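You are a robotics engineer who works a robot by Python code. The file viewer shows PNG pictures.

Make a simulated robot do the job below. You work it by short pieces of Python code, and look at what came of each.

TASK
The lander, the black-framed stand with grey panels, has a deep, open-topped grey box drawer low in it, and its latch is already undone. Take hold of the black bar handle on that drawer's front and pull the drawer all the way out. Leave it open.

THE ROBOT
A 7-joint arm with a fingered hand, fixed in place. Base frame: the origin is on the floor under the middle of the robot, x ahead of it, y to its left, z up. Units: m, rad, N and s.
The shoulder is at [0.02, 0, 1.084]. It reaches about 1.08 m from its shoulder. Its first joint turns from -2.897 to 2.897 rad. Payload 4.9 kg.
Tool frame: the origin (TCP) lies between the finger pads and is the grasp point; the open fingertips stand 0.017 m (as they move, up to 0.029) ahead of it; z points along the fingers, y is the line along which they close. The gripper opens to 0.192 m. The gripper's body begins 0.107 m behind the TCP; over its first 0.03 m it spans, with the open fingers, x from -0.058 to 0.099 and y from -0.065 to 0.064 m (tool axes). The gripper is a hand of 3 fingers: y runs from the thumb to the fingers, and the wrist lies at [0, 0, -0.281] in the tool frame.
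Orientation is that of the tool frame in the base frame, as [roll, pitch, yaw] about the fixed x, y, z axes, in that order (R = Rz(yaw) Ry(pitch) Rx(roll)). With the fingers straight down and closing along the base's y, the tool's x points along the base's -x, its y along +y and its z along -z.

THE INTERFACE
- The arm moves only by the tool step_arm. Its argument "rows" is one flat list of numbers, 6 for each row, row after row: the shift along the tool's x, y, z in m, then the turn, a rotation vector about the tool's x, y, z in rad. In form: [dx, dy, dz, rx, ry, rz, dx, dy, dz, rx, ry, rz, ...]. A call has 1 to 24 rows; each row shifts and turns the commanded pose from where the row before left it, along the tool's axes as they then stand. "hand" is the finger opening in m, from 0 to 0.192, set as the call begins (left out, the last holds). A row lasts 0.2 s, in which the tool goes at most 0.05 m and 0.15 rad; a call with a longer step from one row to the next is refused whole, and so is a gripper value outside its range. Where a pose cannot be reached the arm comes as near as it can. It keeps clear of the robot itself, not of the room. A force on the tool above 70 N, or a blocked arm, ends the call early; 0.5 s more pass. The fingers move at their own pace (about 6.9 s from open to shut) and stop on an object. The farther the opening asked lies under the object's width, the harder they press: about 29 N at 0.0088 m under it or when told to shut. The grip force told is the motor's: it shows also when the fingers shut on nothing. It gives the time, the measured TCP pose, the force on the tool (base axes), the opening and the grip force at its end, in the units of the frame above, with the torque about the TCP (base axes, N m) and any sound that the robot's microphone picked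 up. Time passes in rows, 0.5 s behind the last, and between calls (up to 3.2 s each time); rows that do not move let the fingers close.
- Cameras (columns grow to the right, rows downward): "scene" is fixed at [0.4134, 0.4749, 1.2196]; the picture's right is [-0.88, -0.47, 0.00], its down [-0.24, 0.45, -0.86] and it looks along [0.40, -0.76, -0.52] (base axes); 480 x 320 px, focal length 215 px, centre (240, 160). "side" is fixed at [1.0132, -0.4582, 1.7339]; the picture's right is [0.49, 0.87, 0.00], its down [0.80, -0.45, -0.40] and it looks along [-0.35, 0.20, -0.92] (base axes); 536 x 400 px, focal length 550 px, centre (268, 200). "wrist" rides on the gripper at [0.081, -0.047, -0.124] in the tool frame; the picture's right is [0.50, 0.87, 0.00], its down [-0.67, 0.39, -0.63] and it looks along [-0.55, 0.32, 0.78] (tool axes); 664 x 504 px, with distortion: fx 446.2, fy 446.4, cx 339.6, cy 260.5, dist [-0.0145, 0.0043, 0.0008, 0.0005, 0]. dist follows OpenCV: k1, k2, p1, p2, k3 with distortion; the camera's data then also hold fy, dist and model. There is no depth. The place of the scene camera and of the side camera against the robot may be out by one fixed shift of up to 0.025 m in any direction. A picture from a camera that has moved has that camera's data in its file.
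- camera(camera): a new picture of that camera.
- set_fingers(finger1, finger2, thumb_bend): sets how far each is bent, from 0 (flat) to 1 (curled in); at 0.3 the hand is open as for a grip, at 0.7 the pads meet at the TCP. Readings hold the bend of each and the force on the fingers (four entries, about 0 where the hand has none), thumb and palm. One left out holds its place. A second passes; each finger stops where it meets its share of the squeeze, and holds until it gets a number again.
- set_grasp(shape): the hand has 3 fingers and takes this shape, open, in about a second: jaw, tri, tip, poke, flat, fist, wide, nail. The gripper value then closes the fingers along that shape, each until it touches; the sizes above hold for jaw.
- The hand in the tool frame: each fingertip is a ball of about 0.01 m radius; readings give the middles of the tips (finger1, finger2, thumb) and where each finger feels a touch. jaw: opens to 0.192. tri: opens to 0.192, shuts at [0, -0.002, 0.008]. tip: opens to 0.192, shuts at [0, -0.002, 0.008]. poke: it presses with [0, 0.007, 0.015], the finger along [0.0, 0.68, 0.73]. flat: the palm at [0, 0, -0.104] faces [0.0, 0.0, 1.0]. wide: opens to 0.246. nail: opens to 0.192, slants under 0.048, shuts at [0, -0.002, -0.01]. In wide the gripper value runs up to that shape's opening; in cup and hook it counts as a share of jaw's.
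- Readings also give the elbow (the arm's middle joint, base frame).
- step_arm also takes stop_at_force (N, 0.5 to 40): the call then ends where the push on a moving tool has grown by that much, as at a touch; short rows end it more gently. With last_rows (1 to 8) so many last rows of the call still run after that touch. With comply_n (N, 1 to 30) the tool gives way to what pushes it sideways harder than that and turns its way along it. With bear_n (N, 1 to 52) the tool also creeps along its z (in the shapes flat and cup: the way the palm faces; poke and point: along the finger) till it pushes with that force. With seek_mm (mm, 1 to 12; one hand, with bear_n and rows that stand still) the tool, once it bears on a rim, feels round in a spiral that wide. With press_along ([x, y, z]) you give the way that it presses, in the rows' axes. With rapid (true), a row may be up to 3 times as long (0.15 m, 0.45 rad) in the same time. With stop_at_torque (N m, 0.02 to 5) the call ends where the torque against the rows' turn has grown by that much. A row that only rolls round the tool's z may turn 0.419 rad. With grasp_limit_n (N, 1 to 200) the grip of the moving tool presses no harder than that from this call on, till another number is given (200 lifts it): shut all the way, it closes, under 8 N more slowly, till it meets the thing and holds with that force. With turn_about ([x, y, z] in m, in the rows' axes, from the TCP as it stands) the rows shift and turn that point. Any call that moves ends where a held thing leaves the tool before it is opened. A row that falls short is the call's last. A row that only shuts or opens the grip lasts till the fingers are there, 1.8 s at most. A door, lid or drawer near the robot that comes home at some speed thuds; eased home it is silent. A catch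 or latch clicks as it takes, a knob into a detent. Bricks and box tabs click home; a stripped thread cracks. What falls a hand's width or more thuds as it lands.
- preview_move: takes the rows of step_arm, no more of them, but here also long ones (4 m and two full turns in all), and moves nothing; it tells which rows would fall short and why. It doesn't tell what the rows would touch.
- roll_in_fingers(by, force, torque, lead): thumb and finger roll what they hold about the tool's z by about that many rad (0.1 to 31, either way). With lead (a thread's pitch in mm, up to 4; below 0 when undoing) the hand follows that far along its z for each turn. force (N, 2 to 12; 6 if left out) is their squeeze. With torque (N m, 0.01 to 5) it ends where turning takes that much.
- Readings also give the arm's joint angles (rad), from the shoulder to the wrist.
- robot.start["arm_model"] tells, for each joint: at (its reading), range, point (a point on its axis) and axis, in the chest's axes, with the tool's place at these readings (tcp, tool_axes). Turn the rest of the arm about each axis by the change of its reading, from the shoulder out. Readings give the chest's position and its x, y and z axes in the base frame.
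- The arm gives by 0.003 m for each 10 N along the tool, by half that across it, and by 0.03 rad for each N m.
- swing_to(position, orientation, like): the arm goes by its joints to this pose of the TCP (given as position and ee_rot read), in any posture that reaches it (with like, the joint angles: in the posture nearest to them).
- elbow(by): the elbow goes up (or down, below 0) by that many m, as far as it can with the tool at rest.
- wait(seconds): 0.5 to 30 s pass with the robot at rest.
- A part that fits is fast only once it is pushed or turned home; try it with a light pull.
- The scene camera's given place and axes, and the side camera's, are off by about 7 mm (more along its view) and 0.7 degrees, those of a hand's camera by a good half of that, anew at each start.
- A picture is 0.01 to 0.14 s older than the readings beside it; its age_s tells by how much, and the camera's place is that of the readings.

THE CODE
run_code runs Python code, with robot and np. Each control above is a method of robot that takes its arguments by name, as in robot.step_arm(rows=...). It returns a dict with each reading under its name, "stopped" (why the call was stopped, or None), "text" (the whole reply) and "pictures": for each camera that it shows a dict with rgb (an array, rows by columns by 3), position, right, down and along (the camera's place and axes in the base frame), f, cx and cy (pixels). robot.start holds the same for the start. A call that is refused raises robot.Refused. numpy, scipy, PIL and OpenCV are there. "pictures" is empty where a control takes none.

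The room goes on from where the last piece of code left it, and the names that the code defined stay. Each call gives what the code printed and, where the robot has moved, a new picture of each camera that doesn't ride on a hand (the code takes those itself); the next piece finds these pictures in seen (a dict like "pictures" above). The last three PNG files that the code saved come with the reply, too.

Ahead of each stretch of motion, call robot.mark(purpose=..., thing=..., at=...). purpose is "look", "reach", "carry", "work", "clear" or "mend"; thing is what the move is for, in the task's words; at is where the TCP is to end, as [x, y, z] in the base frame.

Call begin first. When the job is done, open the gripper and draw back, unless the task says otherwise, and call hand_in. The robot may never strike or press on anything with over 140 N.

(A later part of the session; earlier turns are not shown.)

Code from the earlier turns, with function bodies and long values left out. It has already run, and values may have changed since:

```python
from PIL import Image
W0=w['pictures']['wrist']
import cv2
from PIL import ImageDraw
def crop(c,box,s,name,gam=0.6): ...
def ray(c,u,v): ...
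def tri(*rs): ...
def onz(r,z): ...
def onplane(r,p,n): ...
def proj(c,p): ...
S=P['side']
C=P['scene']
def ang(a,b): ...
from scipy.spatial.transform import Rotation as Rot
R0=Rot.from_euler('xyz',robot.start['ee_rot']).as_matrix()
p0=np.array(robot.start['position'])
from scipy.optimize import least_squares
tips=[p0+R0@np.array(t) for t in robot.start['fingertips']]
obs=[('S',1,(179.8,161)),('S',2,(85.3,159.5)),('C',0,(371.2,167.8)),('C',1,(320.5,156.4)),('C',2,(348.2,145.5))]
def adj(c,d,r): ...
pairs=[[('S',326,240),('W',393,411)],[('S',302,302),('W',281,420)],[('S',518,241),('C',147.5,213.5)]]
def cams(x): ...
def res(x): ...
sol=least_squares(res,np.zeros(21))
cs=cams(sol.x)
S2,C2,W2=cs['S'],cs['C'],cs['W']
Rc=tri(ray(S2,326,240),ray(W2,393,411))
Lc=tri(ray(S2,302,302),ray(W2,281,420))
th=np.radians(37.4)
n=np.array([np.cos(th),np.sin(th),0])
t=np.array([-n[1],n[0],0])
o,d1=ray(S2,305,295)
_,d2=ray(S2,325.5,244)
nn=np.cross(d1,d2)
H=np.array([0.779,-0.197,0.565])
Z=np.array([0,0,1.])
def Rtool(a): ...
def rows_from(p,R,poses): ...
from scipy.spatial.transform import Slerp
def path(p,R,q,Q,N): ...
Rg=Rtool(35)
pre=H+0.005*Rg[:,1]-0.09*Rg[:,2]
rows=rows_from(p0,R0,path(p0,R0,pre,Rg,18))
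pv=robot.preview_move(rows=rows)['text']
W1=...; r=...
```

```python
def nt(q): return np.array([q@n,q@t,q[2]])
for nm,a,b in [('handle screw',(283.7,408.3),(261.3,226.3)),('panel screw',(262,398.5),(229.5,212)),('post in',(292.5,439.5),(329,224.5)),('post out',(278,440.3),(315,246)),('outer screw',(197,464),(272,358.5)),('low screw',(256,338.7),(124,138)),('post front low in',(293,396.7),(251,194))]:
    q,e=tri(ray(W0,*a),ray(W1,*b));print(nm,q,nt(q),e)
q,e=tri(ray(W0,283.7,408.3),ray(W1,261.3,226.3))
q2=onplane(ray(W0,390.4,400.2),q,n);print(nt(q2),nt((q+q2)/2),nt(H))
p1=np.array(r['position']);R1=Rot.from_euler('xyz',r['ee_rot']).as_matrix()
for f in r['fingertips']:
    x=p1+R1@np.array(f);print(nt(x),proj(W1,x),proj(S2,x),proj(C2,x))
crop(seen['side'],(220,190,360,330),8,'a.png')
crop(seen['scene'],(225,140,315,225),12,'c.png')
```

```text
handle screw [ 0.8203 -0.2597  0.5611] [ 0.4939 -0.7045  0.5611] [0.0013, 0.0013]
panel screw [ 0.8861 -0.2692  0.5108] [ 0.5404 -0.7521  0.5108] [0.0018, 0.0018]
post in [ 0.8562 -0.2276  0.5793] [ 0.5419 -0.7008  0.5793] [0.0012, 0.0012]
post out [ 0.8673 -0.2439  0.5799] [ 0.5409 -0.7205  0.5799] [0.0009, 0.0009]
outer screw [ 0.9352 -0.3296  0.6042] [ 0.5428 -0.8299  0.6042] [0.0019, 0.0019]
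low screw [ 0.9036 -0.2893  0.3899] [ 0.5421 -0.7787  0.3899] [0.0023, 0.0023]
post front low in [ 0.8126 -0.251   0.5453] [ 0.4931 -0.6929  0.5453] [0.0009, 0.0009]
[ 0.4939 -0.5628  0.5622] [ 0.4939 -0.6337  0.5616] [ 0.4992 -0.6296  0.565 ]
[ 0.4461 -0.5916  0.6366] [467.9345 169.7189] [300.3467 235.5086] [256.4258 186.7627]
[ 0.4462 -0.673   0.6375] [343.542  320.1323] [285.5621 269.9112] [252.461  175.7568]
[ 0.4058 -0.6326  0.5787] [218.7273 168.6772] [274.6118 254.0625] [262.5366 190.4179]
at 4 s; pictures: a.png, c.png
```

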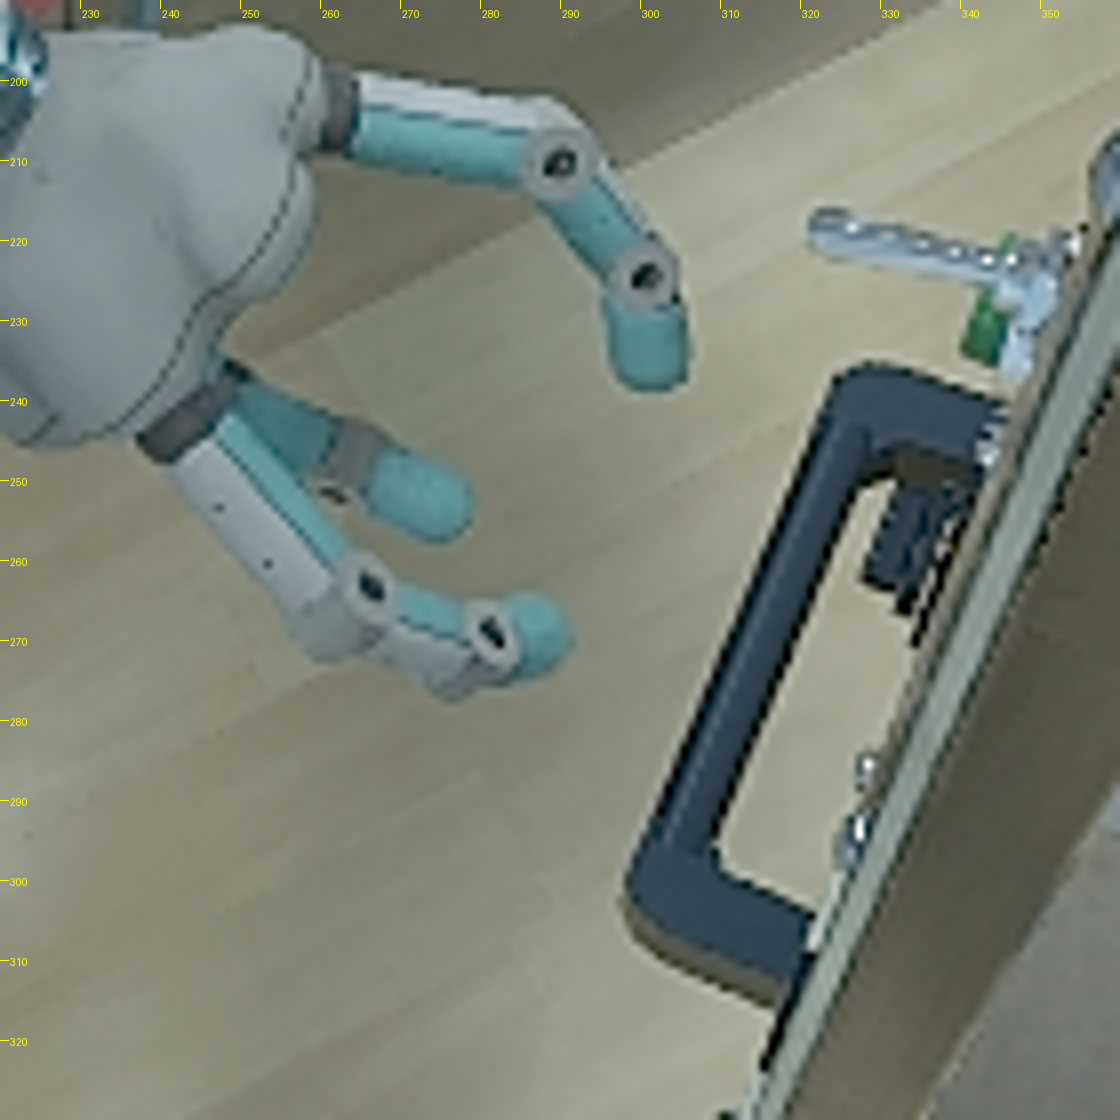

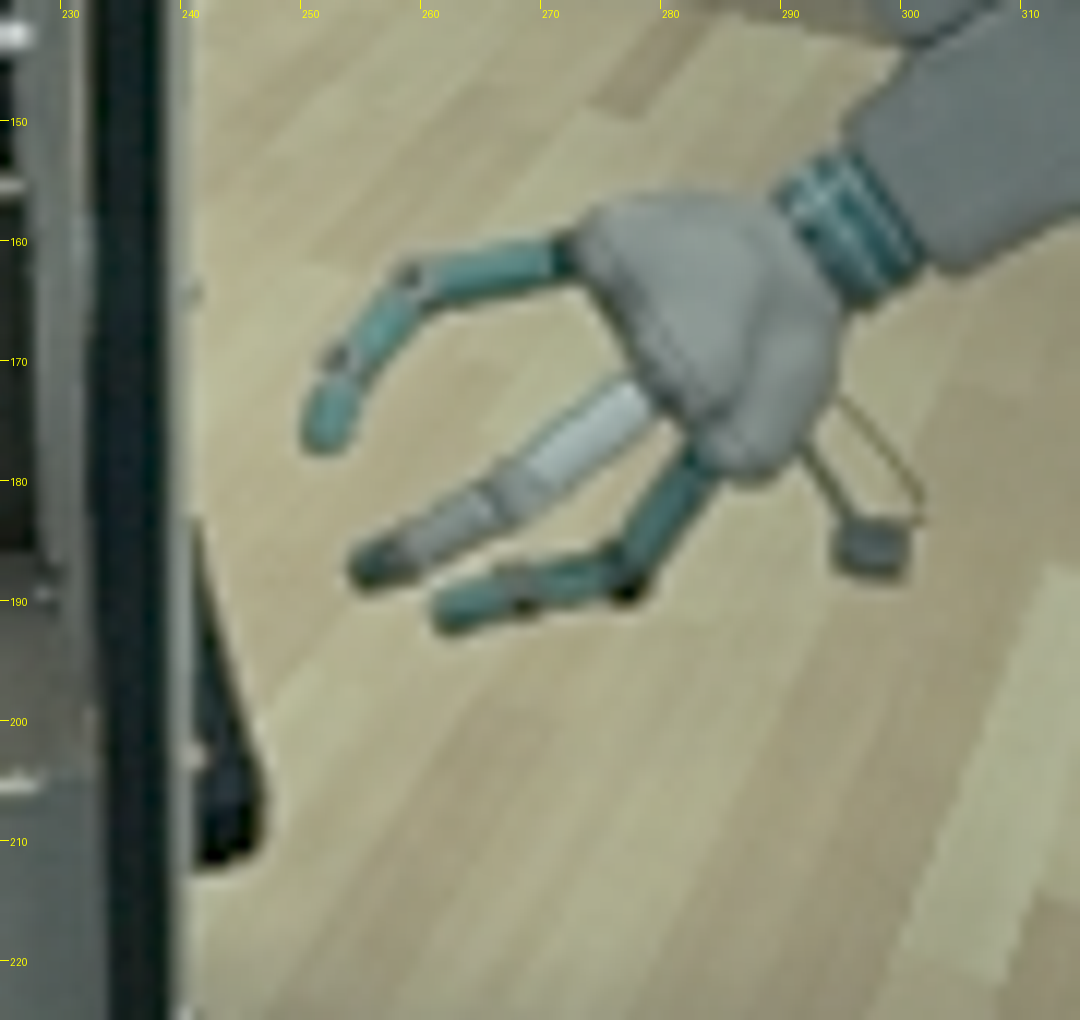

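```python
tips1=[p1+R1@np.array(f) for f in r['fingertips']]
pts={'hs':[('W0',283.7,408.3),('W1',261.3,226.3)],'ps':[('W0',262,398.5),('W1',229.5,212)],'pin':[('W0',292.5,439.5),('W1',329,224.5)],'pout':[('W0',278,440.3),('W1',315,246)],'os':[('W0',197,464),('W1',272,358.5)],'ls':[('W0',256,338.7),('W1',124,138)],
'Rc':[('S',326,240),('W0',393,411)],'Lc':[('S',302,302),('W0',281,420)],'bb':[('S',518,241),('C',147.5,213.5)]}
known=[(k,tips[i],uv) for k,i,uv in obs]+[('S',tips1[0],(301,234)),('S',tips1[1],(286.5,269)),('S',tips1[2],(274.5,253)),('C',tips1[0],(256.2,187.2)),('C',tips1[1],(252,175.8)),('C',tips1[2],(262.8,190.8)),('W1',tips1[0],(469,176)),('W1',tips1[1],(341,327)),('W1',tips1[2],(213,174))]
def cams2(x):
    return {'S':adj(S,x[:3]+x[3:6],x[6:9]),'C':adj(C,x[:3]+x[9:12],x[12:15]),'W0':adj(W0,R0@x[15:18]+x[21:24],R0@x[18:21]+x[24:27]),'W1':adj(W1,R1@x[15:18]+x[27:30],R1@x[18:21]+x[30:33])}
def res2(x):
    cs=cams2(x);o=[]
    for k,X,uv in known:o+=list((proj(cs[k],X)-uv)/(3 if k[0]=='W' else .8))
    for j,v in enumerate(pts.values()):
        for k,u,w in v:o+=list((proj(cs[k],x[33+3*j:36+3*j])-(u,w))/(1 if j<6 else 1.5))
    sg=np.repeat([.013,.005,.007,.005,.007,.003,.005,.0007,.002,.0007,.002],3)
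    return o+list(x[:33]/sg)
c0=cams2(np.zeros(33))
x0=np.r_[np.zeros(33),np.concatenate([tri(*[ray(c0[k],u,v) for k,u,v in pr])[0] for pr in pts.values()])]
so=least_squares(res2,x0);print(so.cost,so.x[:33]);cs=cams2(so.x)
for j,k in enumerate(pts):print(k,nt(so.x[33+3*j:36+3*j]))
hs=so.x[33:36];print('other screw',nt(onplane(ray(cs['W0'],390.4,400.2),hs,n)))
print('heading',ang(onz(ray(cs['W0'],230,380.5),.48),onz(ray(cs['W0'],465,362),.48)),ang(onz(ray(cs['W1'],216,141),.48),onz(ray(cs['W1'],279,0),.48)),ang(onz(ray(cs['S'],302,293),.56),onz(ray(cs['S'],322.3,242),.56)))
im=Image.new('RGB',(900,900),'white');d=ImageDraw.Draw(im)
def px(a,z):return (450+(a-0.505)*8000,450-(z-0.562)*8000)
for k,uv,col in [('W0',(305,398),'red'),('W0',(305,423),'red'),('W1',(302,100),'blue'),('W1',(384,100),'blue'),('S',(310.5,267.5),'green'),('S',(319.7,271.5),'green'),('S',(332,277),'black')]:
    o,dd=ray(cs[k],*uv);L=np.linalg.norm(H-o);a=nt(o+dd*(L-.15));b=nt(o+dd*(L+.15));d.line([px(a[0],a[2]),px(b[0],b[2])],fill=col)
for a in np.arange(.46,.56,.01):d.text(px(a,.51),'|%.2f'%a,fill='black')
for z in np.arange(.52,.62,.01):d.text(px(.45,z),'-%.2f'%z,fill='black')
im.save('a.png')
```

```text
5.784198925591511 [ 0.012   0.0007 -0.0123 -0.0016  0.0016 -0.0013  0.0018  0.0003 -0.0056
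  0.0034 -0.0014 -0.0005  0.0001 -0.0043  0.004   0.0004  0.0003  0.0031
 -0.001   0.0008 -0.0016 -0.      0.      0.      0.0002  0.0001  0.
  0.0001  0.0001 -0.0001 -0.0002 -0.0001  0.0001]
hs [ 0.493  -0.7017  0.5602]
ps [ 0.5398 -0.7493  0.5099]
pin [ 0.5392 -0.6975  0.5788]
pout [ 0.5389 -0.7171  0.5792]
os [ 0.543  -0.8271  0.6022]
ls [ 0.544  -0.7773  0.3872]
Rc [ 0.4971 -0.5589  0.5729]
Lc [ 0.4997 -0.7063  0.5723]
bb [ 0.854  -0.4525  0.6845]
other screw [ 0.493  -0.561   0.5595]
heading (np.float64(127.32708898611499), np.float64(0.3549710875007576)) (np.float64(126.84927191096237), np.float64(0.09876208004067473)) (np.float64(127.74660929920515), np.float64(0.12532818335460175))
at 4 s; pictures: a.png
```

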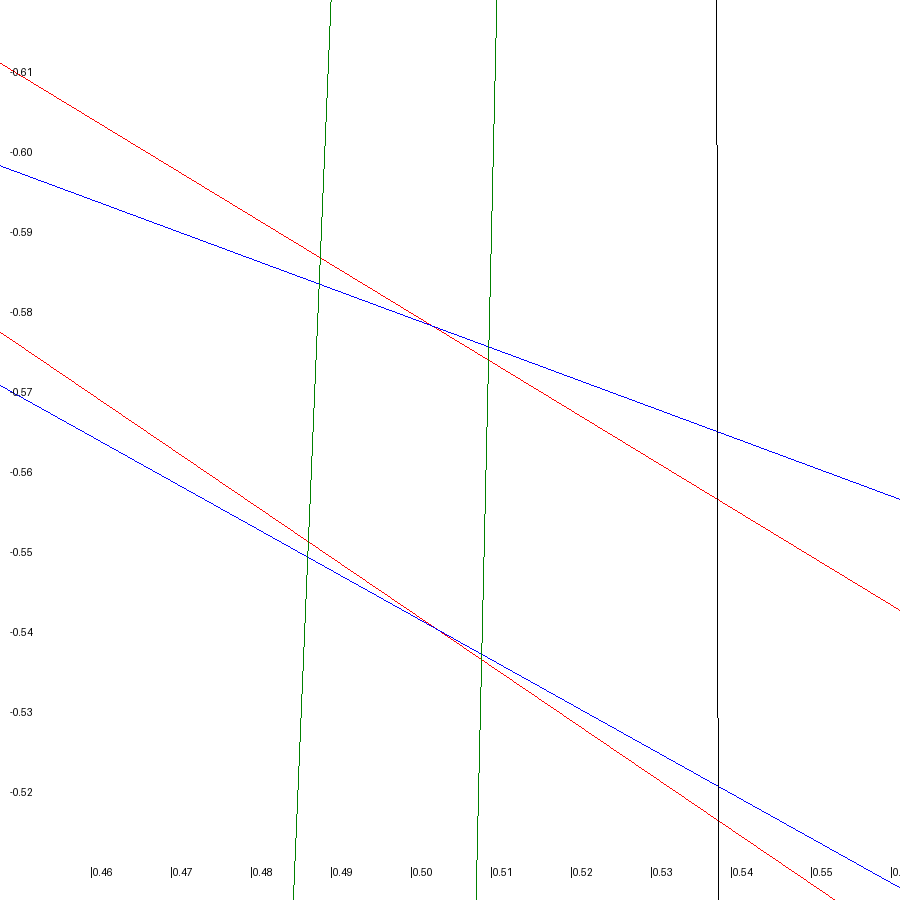

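```python
H=0.5*n-0.6315*t+0.56*Z
G=H+0.009*Rg[:,1]+0.001*Rg[:,2]
print(G,Rg.T@(G-pre))
robot.mark(purpose='reach',thing='black bar handle of the drawer',at=[float(v) for v in G])
N=18
rows=rows_from(pre,Rg,[(pre+(G-pre)*(i+1)/N,Rg) for i in range(N)])
r=robot.step_arm(rows=rows,stop_at_force=6);print(r['text'],nt(np.array(r['position'])),nt(G))
W2=robot.camera(camera='wrist')['pictures']['wrist']
crop(W2,(0,0,664,504),2,'w1.png')
crop(robot.camera(camera='side')['pictures']['side'],(230,190,370,330),7,'a.png')
```

```text
[ 0.7855 -0.1944  0.5668] [-0.0019  0.0004  0.0945]
time_s: 8.2
position: [0.7876, -0.1969, 0.5657]
ee_rot: [2.183, 0.005, 2.226]
wrist_force: [-0.4, 0.8, -0.5]
wrist_torque: [0.02, -0.04, 0.04]
opening: 0.0762
grip_force: 0.0
shape: jaw
bend: [0.54, 0.54, 0.54]
finger forces: [0.1, 0.0, 0.0, 0.0, 0.0, 0.0]
fingertips: [[0.0405, 0.0238, 0.0073], [-0.0409, 0.0242, 0.0069], [-0.0001, -0.047, 0.0076]]
joint angles: [0.489, 1.651, 0.086, 0.478, 1.241, 0.904, -1.967]
elbow: [0.3293, -0.1646, 0.9978]
joints allow a turn about the tool's z of: [4.887, -1.047]
chest position: [0.0001, -0.0003, 1.0837]
chest axes: [[1.0, -0.0002, -0.0001], [0.0002, 1.0, 0.0], [0.0001, 0.0, 1.0]] [ 0.5061 -0.6348  0.5657] [ 0.506  -0.6315  0.5668]
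at 8 s; pictures: scene, side, w1.png, a.png
```

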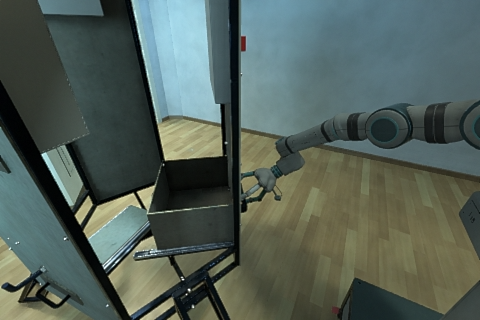

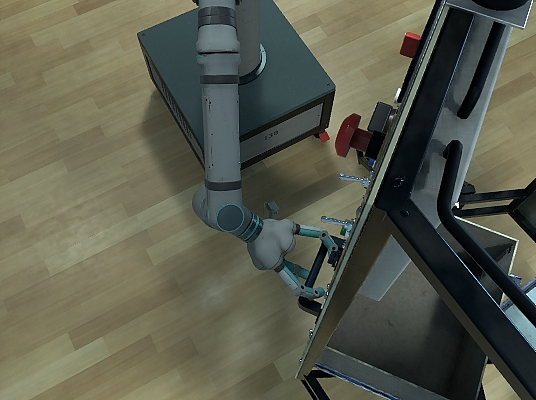

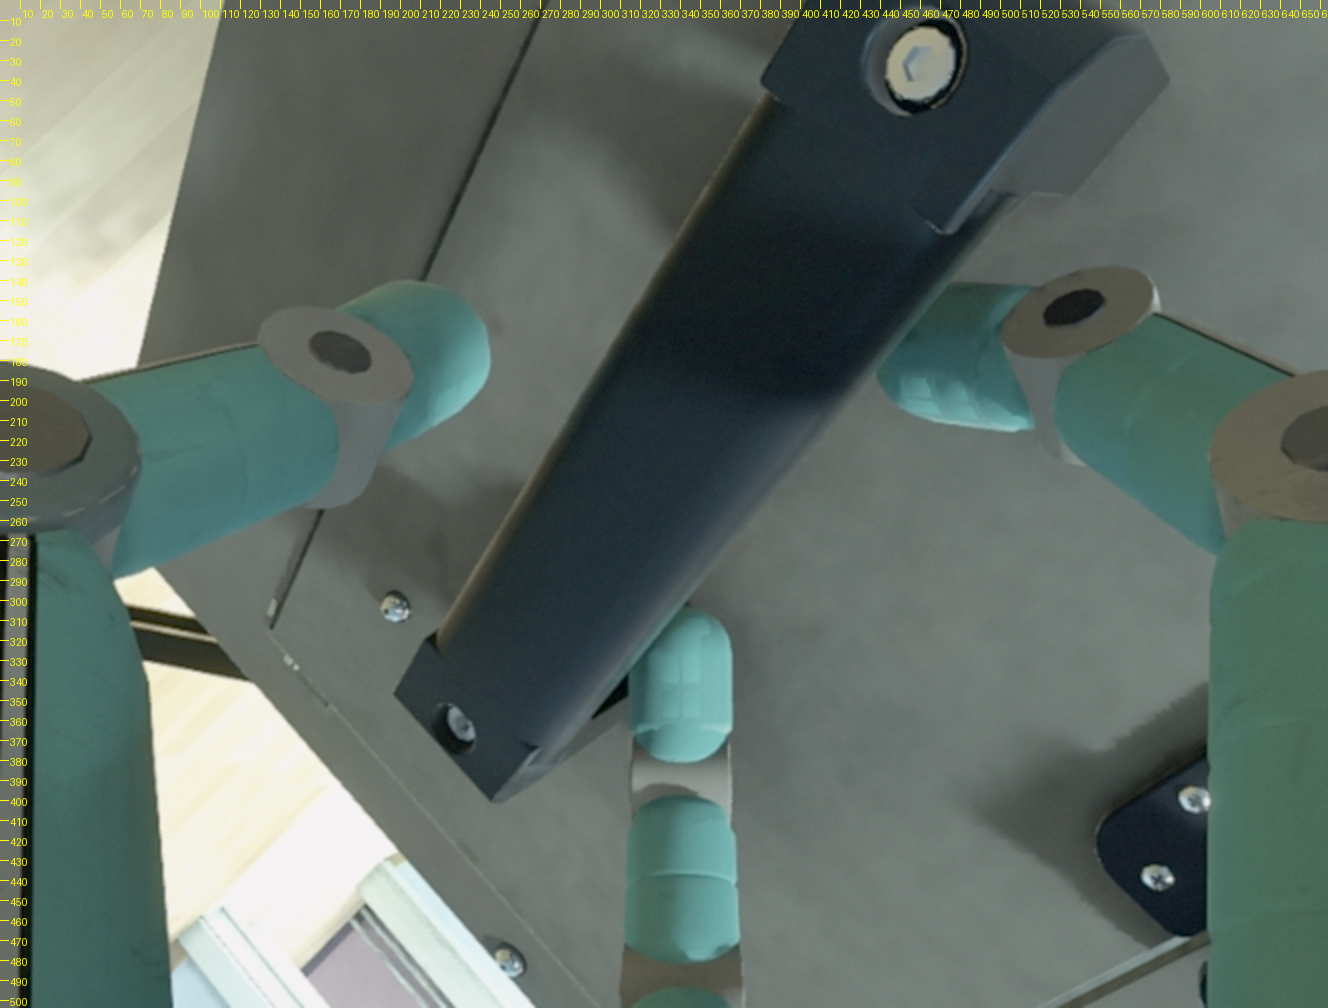

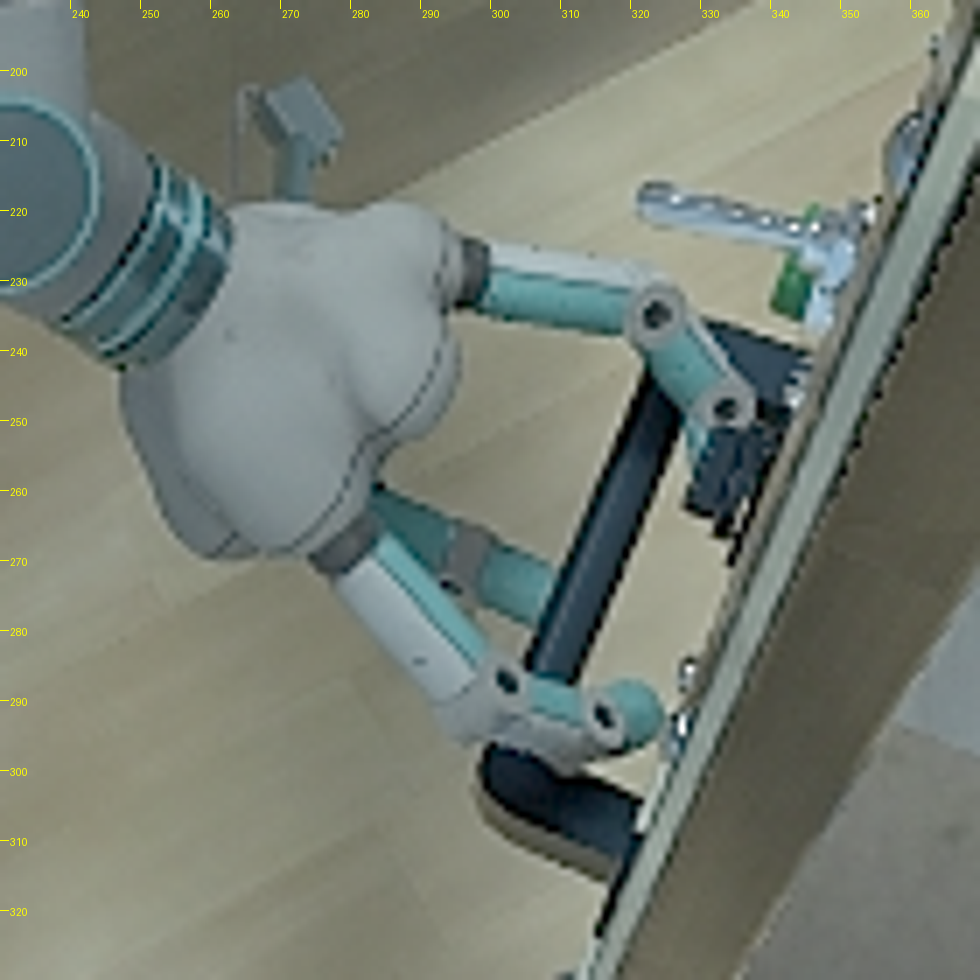

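```python
r=robot.step_arm(rows=[0.]*6,hand=0.0);print(r['text'],nt(np.array(r['position'])))
W3=robot.camera(camera='wrist')['pictures']['wrist']
crop(W3,(0,0,664,504),2,'w1.png')
```

```text
time_s: 11.9
position: [0.7882, -0.1961, 0.5645]
ee_rot: [2.187, -0.003, 2.226]
wrist_force: [4.6, 1.8, 0.0]
mean force: [1.53, 1.16, 0.48]
wrist_torque: [-0.15, 0.19, 0.01]
opening: 0.0222
grip_force: 28.9
shape: jaw
bend: [0.71, 0.71, 0.61]
finger forces: [2.3, 2.5, 0.1, 0.1, 28.0, 0.1]
fingertips: [[0.0057, 0.0049, 0.006], [-0.0075, 0.0052, 0.0063], [0.0011, -0.0295, 0.0066]]
touch: [[0.0246, 0.0069, -0.0104], [-0.0244, 0.007, -0.0105], [-0.0003, -0.026, 0.0005]]
joint angles: [0.485, 1.66, 0.079, 0.471, 1.23, 0.906, -1.95]
elbow: [0.3303, -0.1646, 1.0005]
joints allow a turn about the tool's z of: [4.887, -1.047]
chest position: [0.0001, -0.0003, 1.0837]
chest axes: [[1.0, -0.0002, -0.0001], [0.0002, 1.0, 0.0], [0.0001, 0.0, 1.0]] [ 0.5071 -0.6345  0.5645]
at 12 s; pictures: scene, side, w1.png
```

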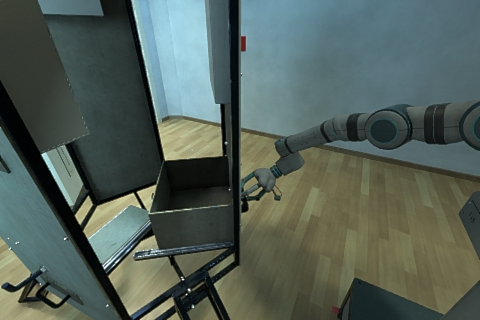

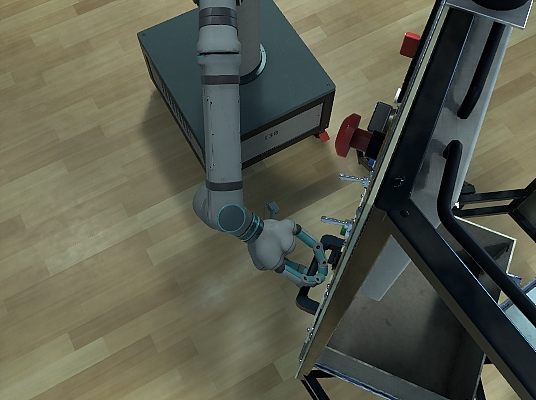

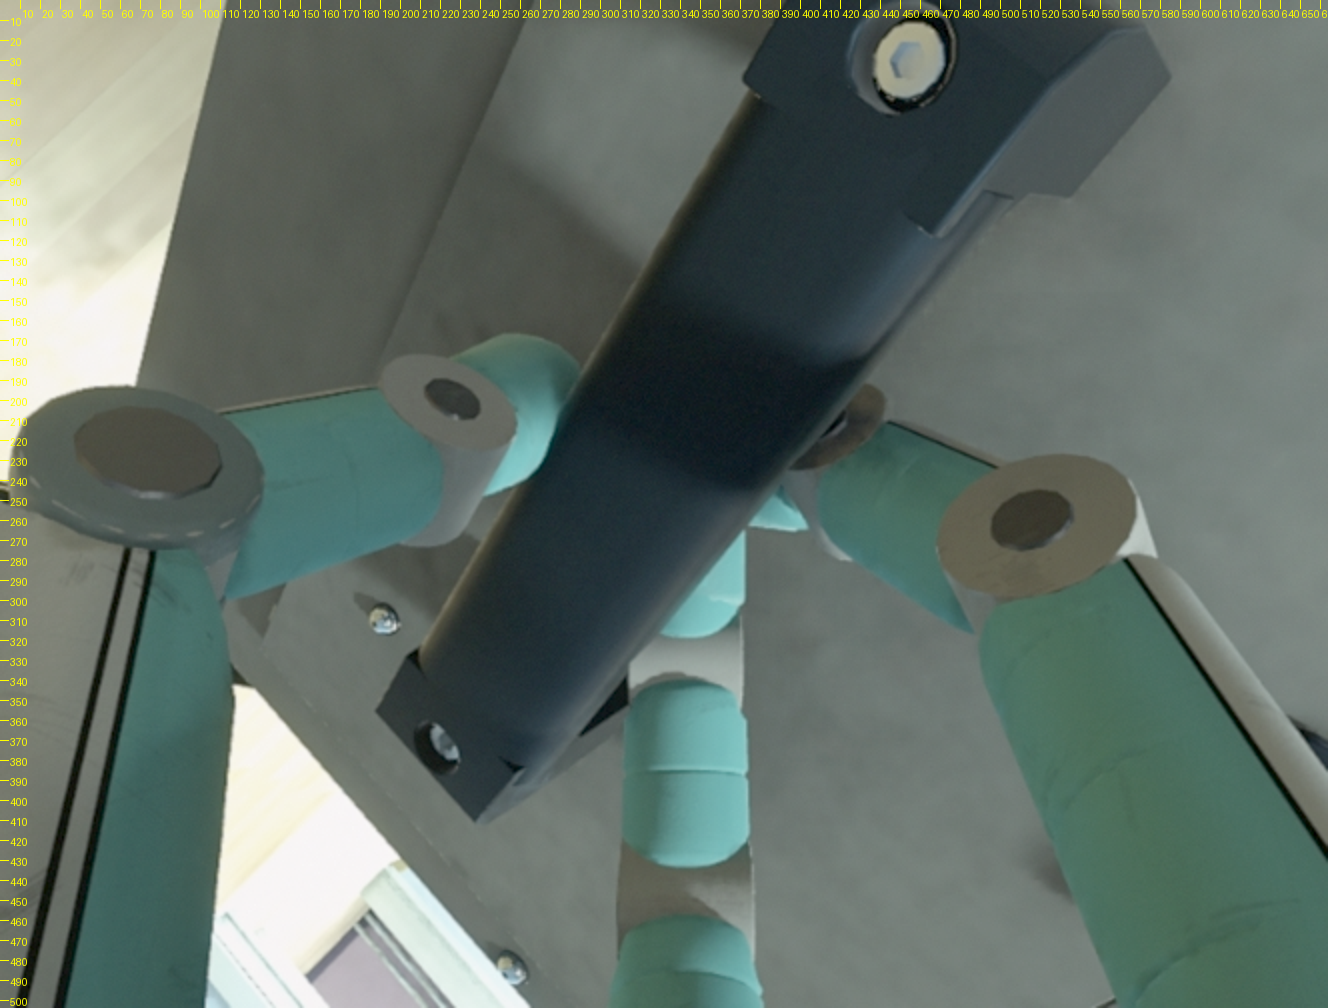

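```python
pg=np.array(r['position'])
N=24;D=0.384
rows=rows_from(G,Rg,[(G-n*D*(i+1)/N,Rg) for i in range(N)])
print(robot.preview_move(rows=rows)['text'])
robot.mark(purpose='work',thing='grey box drawer, by its black bar handle',at=[float(v) for v in G-0.3*n])
r=robot.step_arm(rows=rows,stop_at_force=18,comply_n=10);print(r['text'],nt(np.array(r['position'])),nt(np.array(r['position'])-pg),nt(np.array(r['wrist_force'])))
W4=robot.camera(camera='wrist')['pictures']['wrist']
crop(W4,(0,0,664,504),2,'w1.png')
crop(robot.camera(camera='scene')['pictures']['scene'],(120,100,400,290),5,'c.png')
crop(robot.camera(camera='side')['pictures']['side'],(60,80,460,400),3,'a.png')
```

```text
every row is in reach
fingertips at the last pose, as now bent (base frame): [[0.483, -0.42, 0.566], [0.491, -0.43, 0.566], [0.472, -0.436, 0.538]]
time_s: 23.2
position: [0.5863, -0.3485, 0.5641]
ee_rot: [2.191, -0.003, 2.229]
wrist_force: [6.1, 3.5, 0.2]
wrist_torque: [-0.13, 0.14, 0.04]
opening: 0.0212
grip_force: 29.2
shape: jaw
bend: [0.71, 0.71, 0.62]
finger forces: [11.9, 12.6, 0.1, 0.0, 26.8, 0.0]
fingertips: [[0.0062, 0.0035, 0.0057], [-0.0066, 0.004, 0.006], [-0.0004, -0.028, 0.007]]
touch: [[0.0253, 0.007, -0.0123], [-0.0247, 0.0073, -0.0112], [-0.0001, -0.0262, -0.0014]]
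joint angles: [0.859, 1.417, 0.262, 0.721, 1.152, 1.096, -2.278]
elbow: [0.2499, -0.2686, 1.0533]
joints allow a turn about the tool's z of: [5.236, -0.698]
chest position: [0.0001, -0.0003, 1.0837]
chest axes: [[1.0, -0.0002, -0.0001], [0.0002, 1.0, 0.0], [0.0001, 0.0, 1.0]]
stopped in row 17: the force on the tool changed by as much as was asked; the commanded pose now lies on the row's line, as far along as the tool got [ 0.2541 -0.633   0.5641] [-0.253   0.0016 -0.0004] [ 6.9717 -0.9245  0.2   ]
at 23 s; pictures: scene, side, w1.png, c.png, a.png
```

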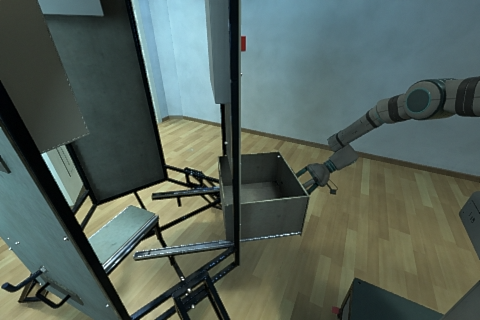

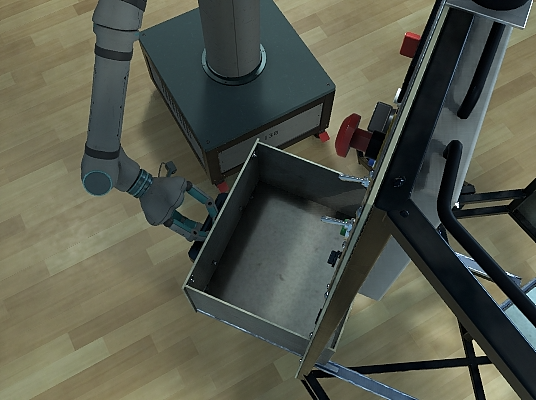

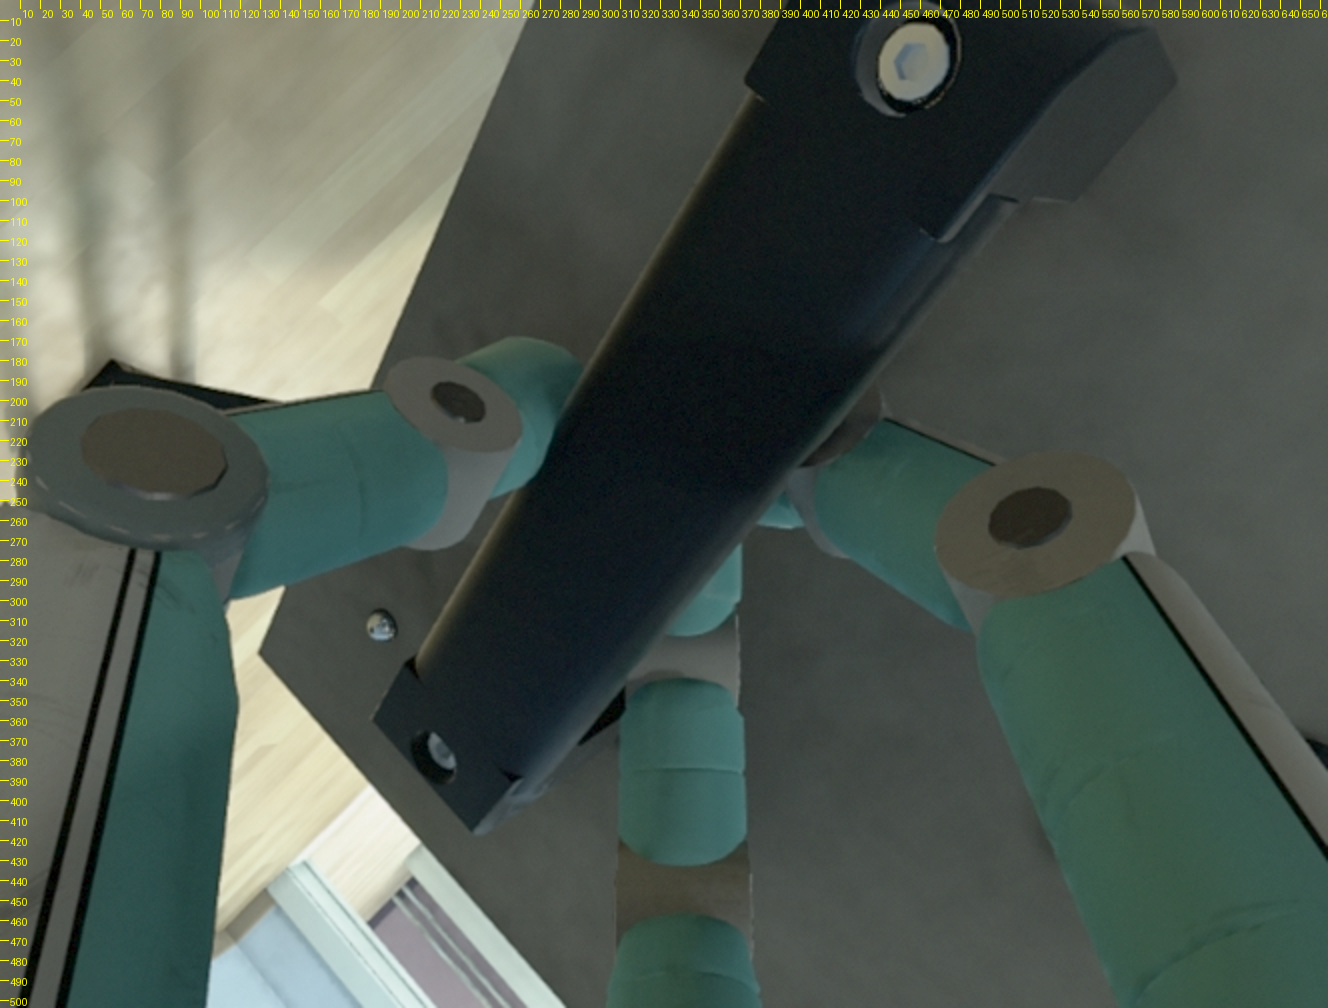

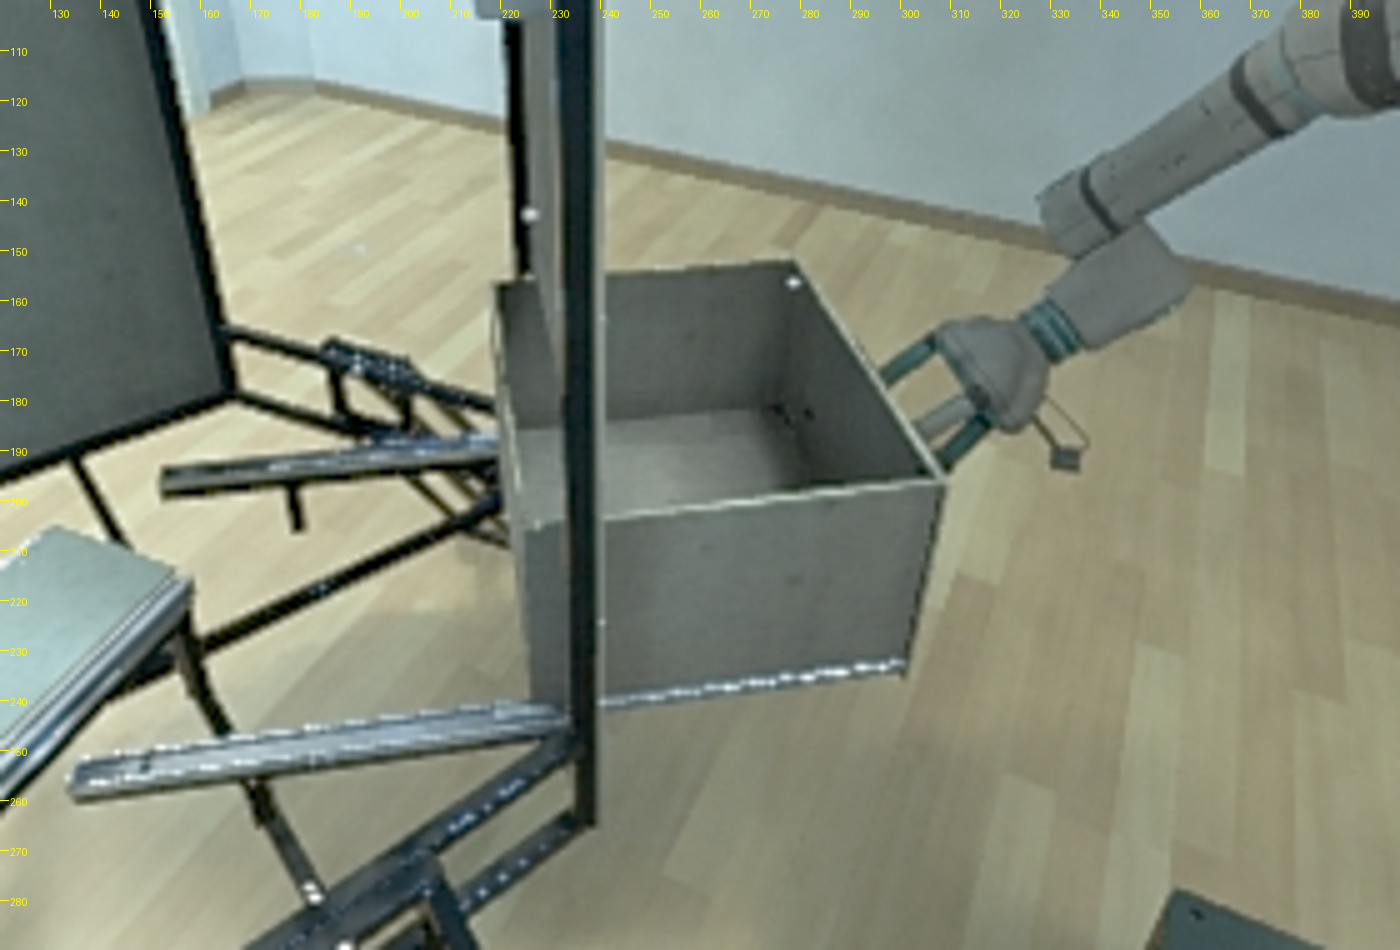

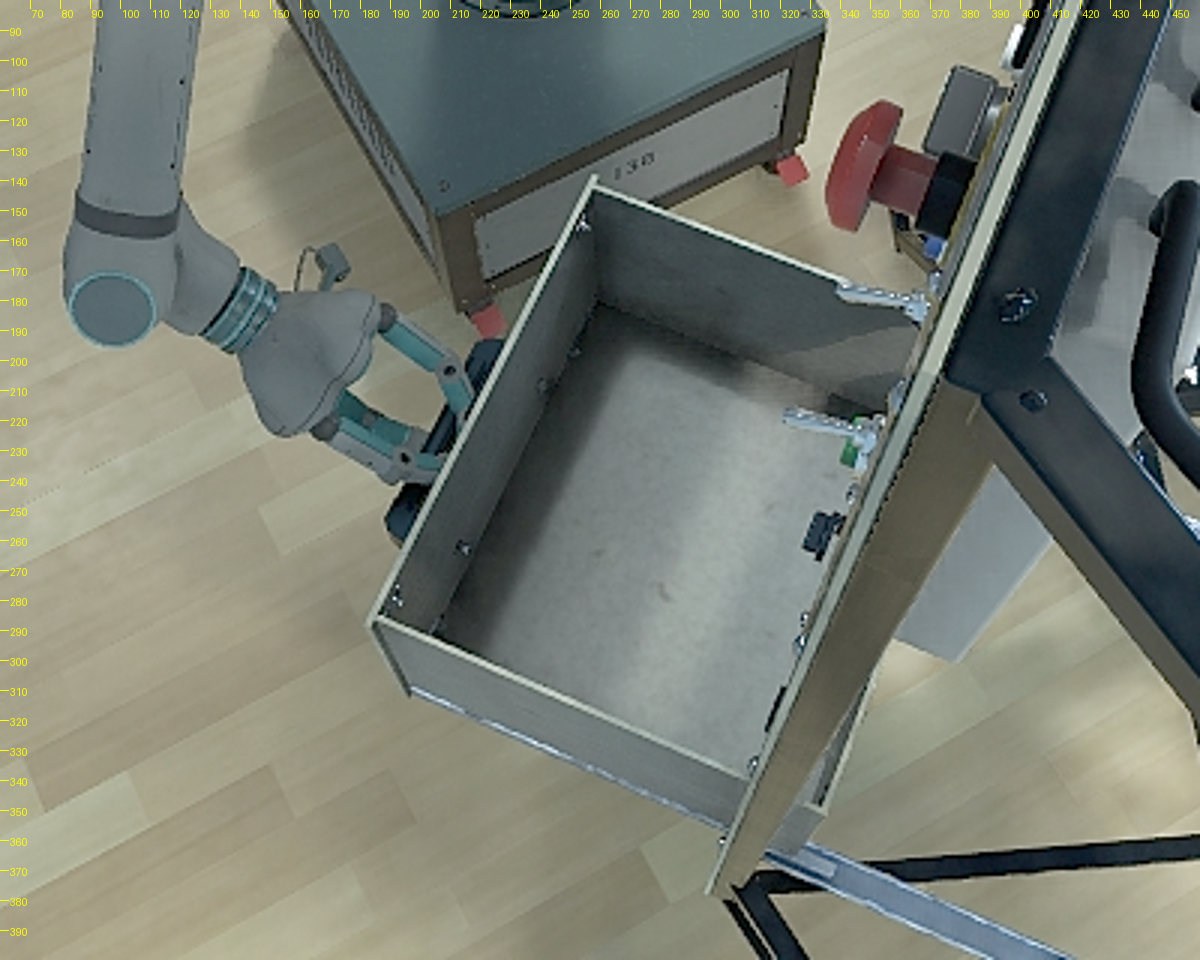

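```python
pe=np.array(r['position']);Re=Rot.from_euler('xyz',r['ee_rot']).as_matrix()
Sb=robot.camera(camera='side')['pictures']['side']
robot.mark(purpose='work',thing='grey box drawer, against its end stop',at=[float(v) for v in pe-0.005*n])
rows=rows_from(pe,Re,[(pe-n*0.002*(i+1),Re) for i in range(8)])
r=robot.step_arm(rows=rows,stop_at_force=24);print(r['text'],nt(np.array(r['position'])-pe),nt(np.array(r['wrist_force'])))
Sc=robot.camera(camera='side')['pictures']['side']
def shift(A,B,box=(235,135,300,175)):
    g=lambda c:cv2.cvtColor(c['rgb'],cv2.COLOR_RGB2GRAY)
    p=np.array([[[258,140]],[[184,286]],[[333,349]]],np.float32)
    q,st,e=cv2.calcOpticalFlowPyrLK(g(A),g(B),p,None,winSize=(11,11),maxLevel=1)
    return (q-p)[:,0]
print(shift(Sb,Sc))
```

```text
time_s: 25.2
position: [0.5867, -0.3486, 0.5631]
ee_rot: [2.191, -0.005, 2.229]
wrist_force: [6.4, 2.5, -0.8]
wrist_torque: [-0.11, 0.15, 0.02]
opening: 0.0208
grip_force: 29.0
shape: jaw
bend: [0.71, 0.71, 0.62]
finger forces: [14.5, 14.5, 0.1, 0.0, 28.3, 0.0]
fingertips: [[0.0062, 0.0035, 0.0057], [-0.0066, 0.004, 0.006], [0.0001, -0.0263, 0.0064]]
touch: [[0.0255, 0.0072, -0.0133], [-0.0262, 0.0064, -0.013], [-0.0001, -0.0248, -0.0028]]
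joint angles: [0.857, 1.419, 0.264, 0.717, 1.152, 1.096, -2.276]
elbow: [0.2539, -0.2676, 1.0523]
joints allow a turn about the tool's z of: [5.236, -0.698]
chest position: [0.0001, -0.0003, 1.0837]
chest axes: [[1.0, -0.0002, -0.0001], [0.0002, 1.0, 0.0], [0.0001, 0.0, 1.0]]
stopped in row 7: the force on the tool changed by as much as was asked; the commanded pose now lies on the row's line, as far along as the tool got [ 0.0003 -0.0003 -0.001 ] [ 6.6027 -1.9012 -0.8   ]
[[-0.0034  0.0044]
 [-0.0015 -0.001 ]
 [ 0.0121 -0.0063]]
at 25 s; pictures: scene, side
```

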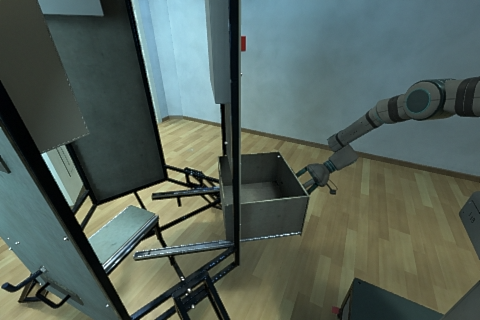

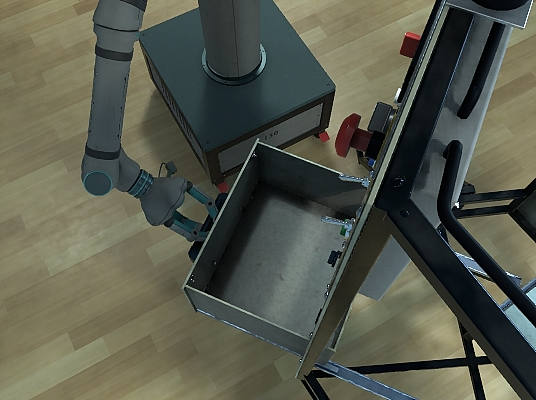

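```python
pe=np.array(r['position']);Re=Rot.from_euler('xyz',r['ee_rot']).as_matrix()
a=onz(ray(W2,198,303.7),0.51);b=onz(ray(W4,190.7,313),0.51);print('travel by panel screw',nt(b-a))
a=onz(ray(cs['C'],147.5,213.5),.6845);b=onz(ray(cs['C'],225,205.5),.6845);print('travel by back corner',nt(b-a))
rel=G-0.261*n;rel=rel+t*((pe-rel)@t)
print(nt(rel-pe))
end=rel-0.13*Rg[:,2]
robot.mark(purpose='clear',thing='black bar handle of the drawer',at=[float(v) for v in end])
rows=rows_from(pe,Re,[(pe,Re)]*2+path(pe,Re,rel,Re,11))
r=robot.step_arm(rows=rows,hand=0.075);print(r['text'],nt(np.array(r['position'])),nt(rel))
ok=r['stopped'] is None and r['opening']>0.068 and max(r['finger forces'])<1.5
print(ok)
if ok:
    r=robot.step_arm(rows=rows_from(rel,Re,path(rel,Re,end,Re,10)));print(r['text'])
Sd=robot.camera(camera='side')['pictures']['side'];print(shift(Sc,Sd))
crop(robot.camera(camera='wrist')['pictures']['wrist'],(0,0,664,504),2,'w1.png')
crop(Sd,(0,0,536,400),2,'a.png')
```

```text
travel by panel screw [-0.2588  0.0006  0.    ]
travel by back corner [-0.2604  0.0039  0.    ]
[-0.0094 -0.      0.0037]
time_s: 29.7
position: [0.5788, -0.3544, 0.5671]
ee_rot: [2.189, -0.002, 2.226]
wrist_force: [0.5, -0.3, 0.3]
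wrist_torque: [0.01, 0.02, -0.02]
opening: 0.0748
grip_force: 0.0
shape: jaw
bend: [0.54, 0.54, 0.54]
finger forces: [0.1, 0.0, 0.0, 0.0, 0.1, 0.0]
fingertips: [[0.0406, 0.0241, 0.008], [-0.0415, 0.0239, 0.008], [0.0, -0.0482, 0.0079]]
joint angles: [0.874, 1.398, 0.271, 0.731, 1.147, 1.105, -2.285]
elbow: [0.2491, -0.2725, 1.0551]
joints allow a turn about the tool's z of: [5.236, -0.698]
chest position: [0.0001, -0.0004, 1.0837]
chest axes: [[1.0, -0.0002, -0.0001], [0.0002, 1.0, 0.0001], [0.0001, -0.0001, 1.0]] [ 0.2446 -0.6331  0.5671] [ 0.245  -0.6333  0.5668]
True
time_s: 32.2
position: [0.4912, -0.4207, 0.6408]
ee_rot: [2.189, -0.001, 2.227]
wrist_force: [0.0, -0.9, 0.1]
wrist_torque: [0.0, -0.01, 0.01]
opening: 0.0748
grip_force: 0.0
shape: jaw
bend: [0.54, 0.54, 0.54]
finger forces: [0.0, 0.0, 0.1, 0.0, 0.0, 0.0]
fingertips: [[0.0406, 0.0241, 0.008], [-0.0415, 0.0239, 0.008], [0.0, -0.0482, 0.0079]]
joint angles: [1.037, 1.203, 0.302, 0.869, 1.04, 1.215, -2.314]
elbow: [0.1981, -0.303, 1.1221]
joints allow a turn about the tool's z of: [5.236, -0.698]
chest position: [0.0001, -0.0004, 1.0837]
chest axes: [[1.0, -0.0002, -0.0001], [0.0002, 1.0, 0.0001], [0.0001, -0.0001, 1.0]]
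[[1.5648 0.5768]
 [1.7008 0.8081]
 [1.9372 0.8099]]
at 32 s; pictures: scene, side, w1.png, a.png
```

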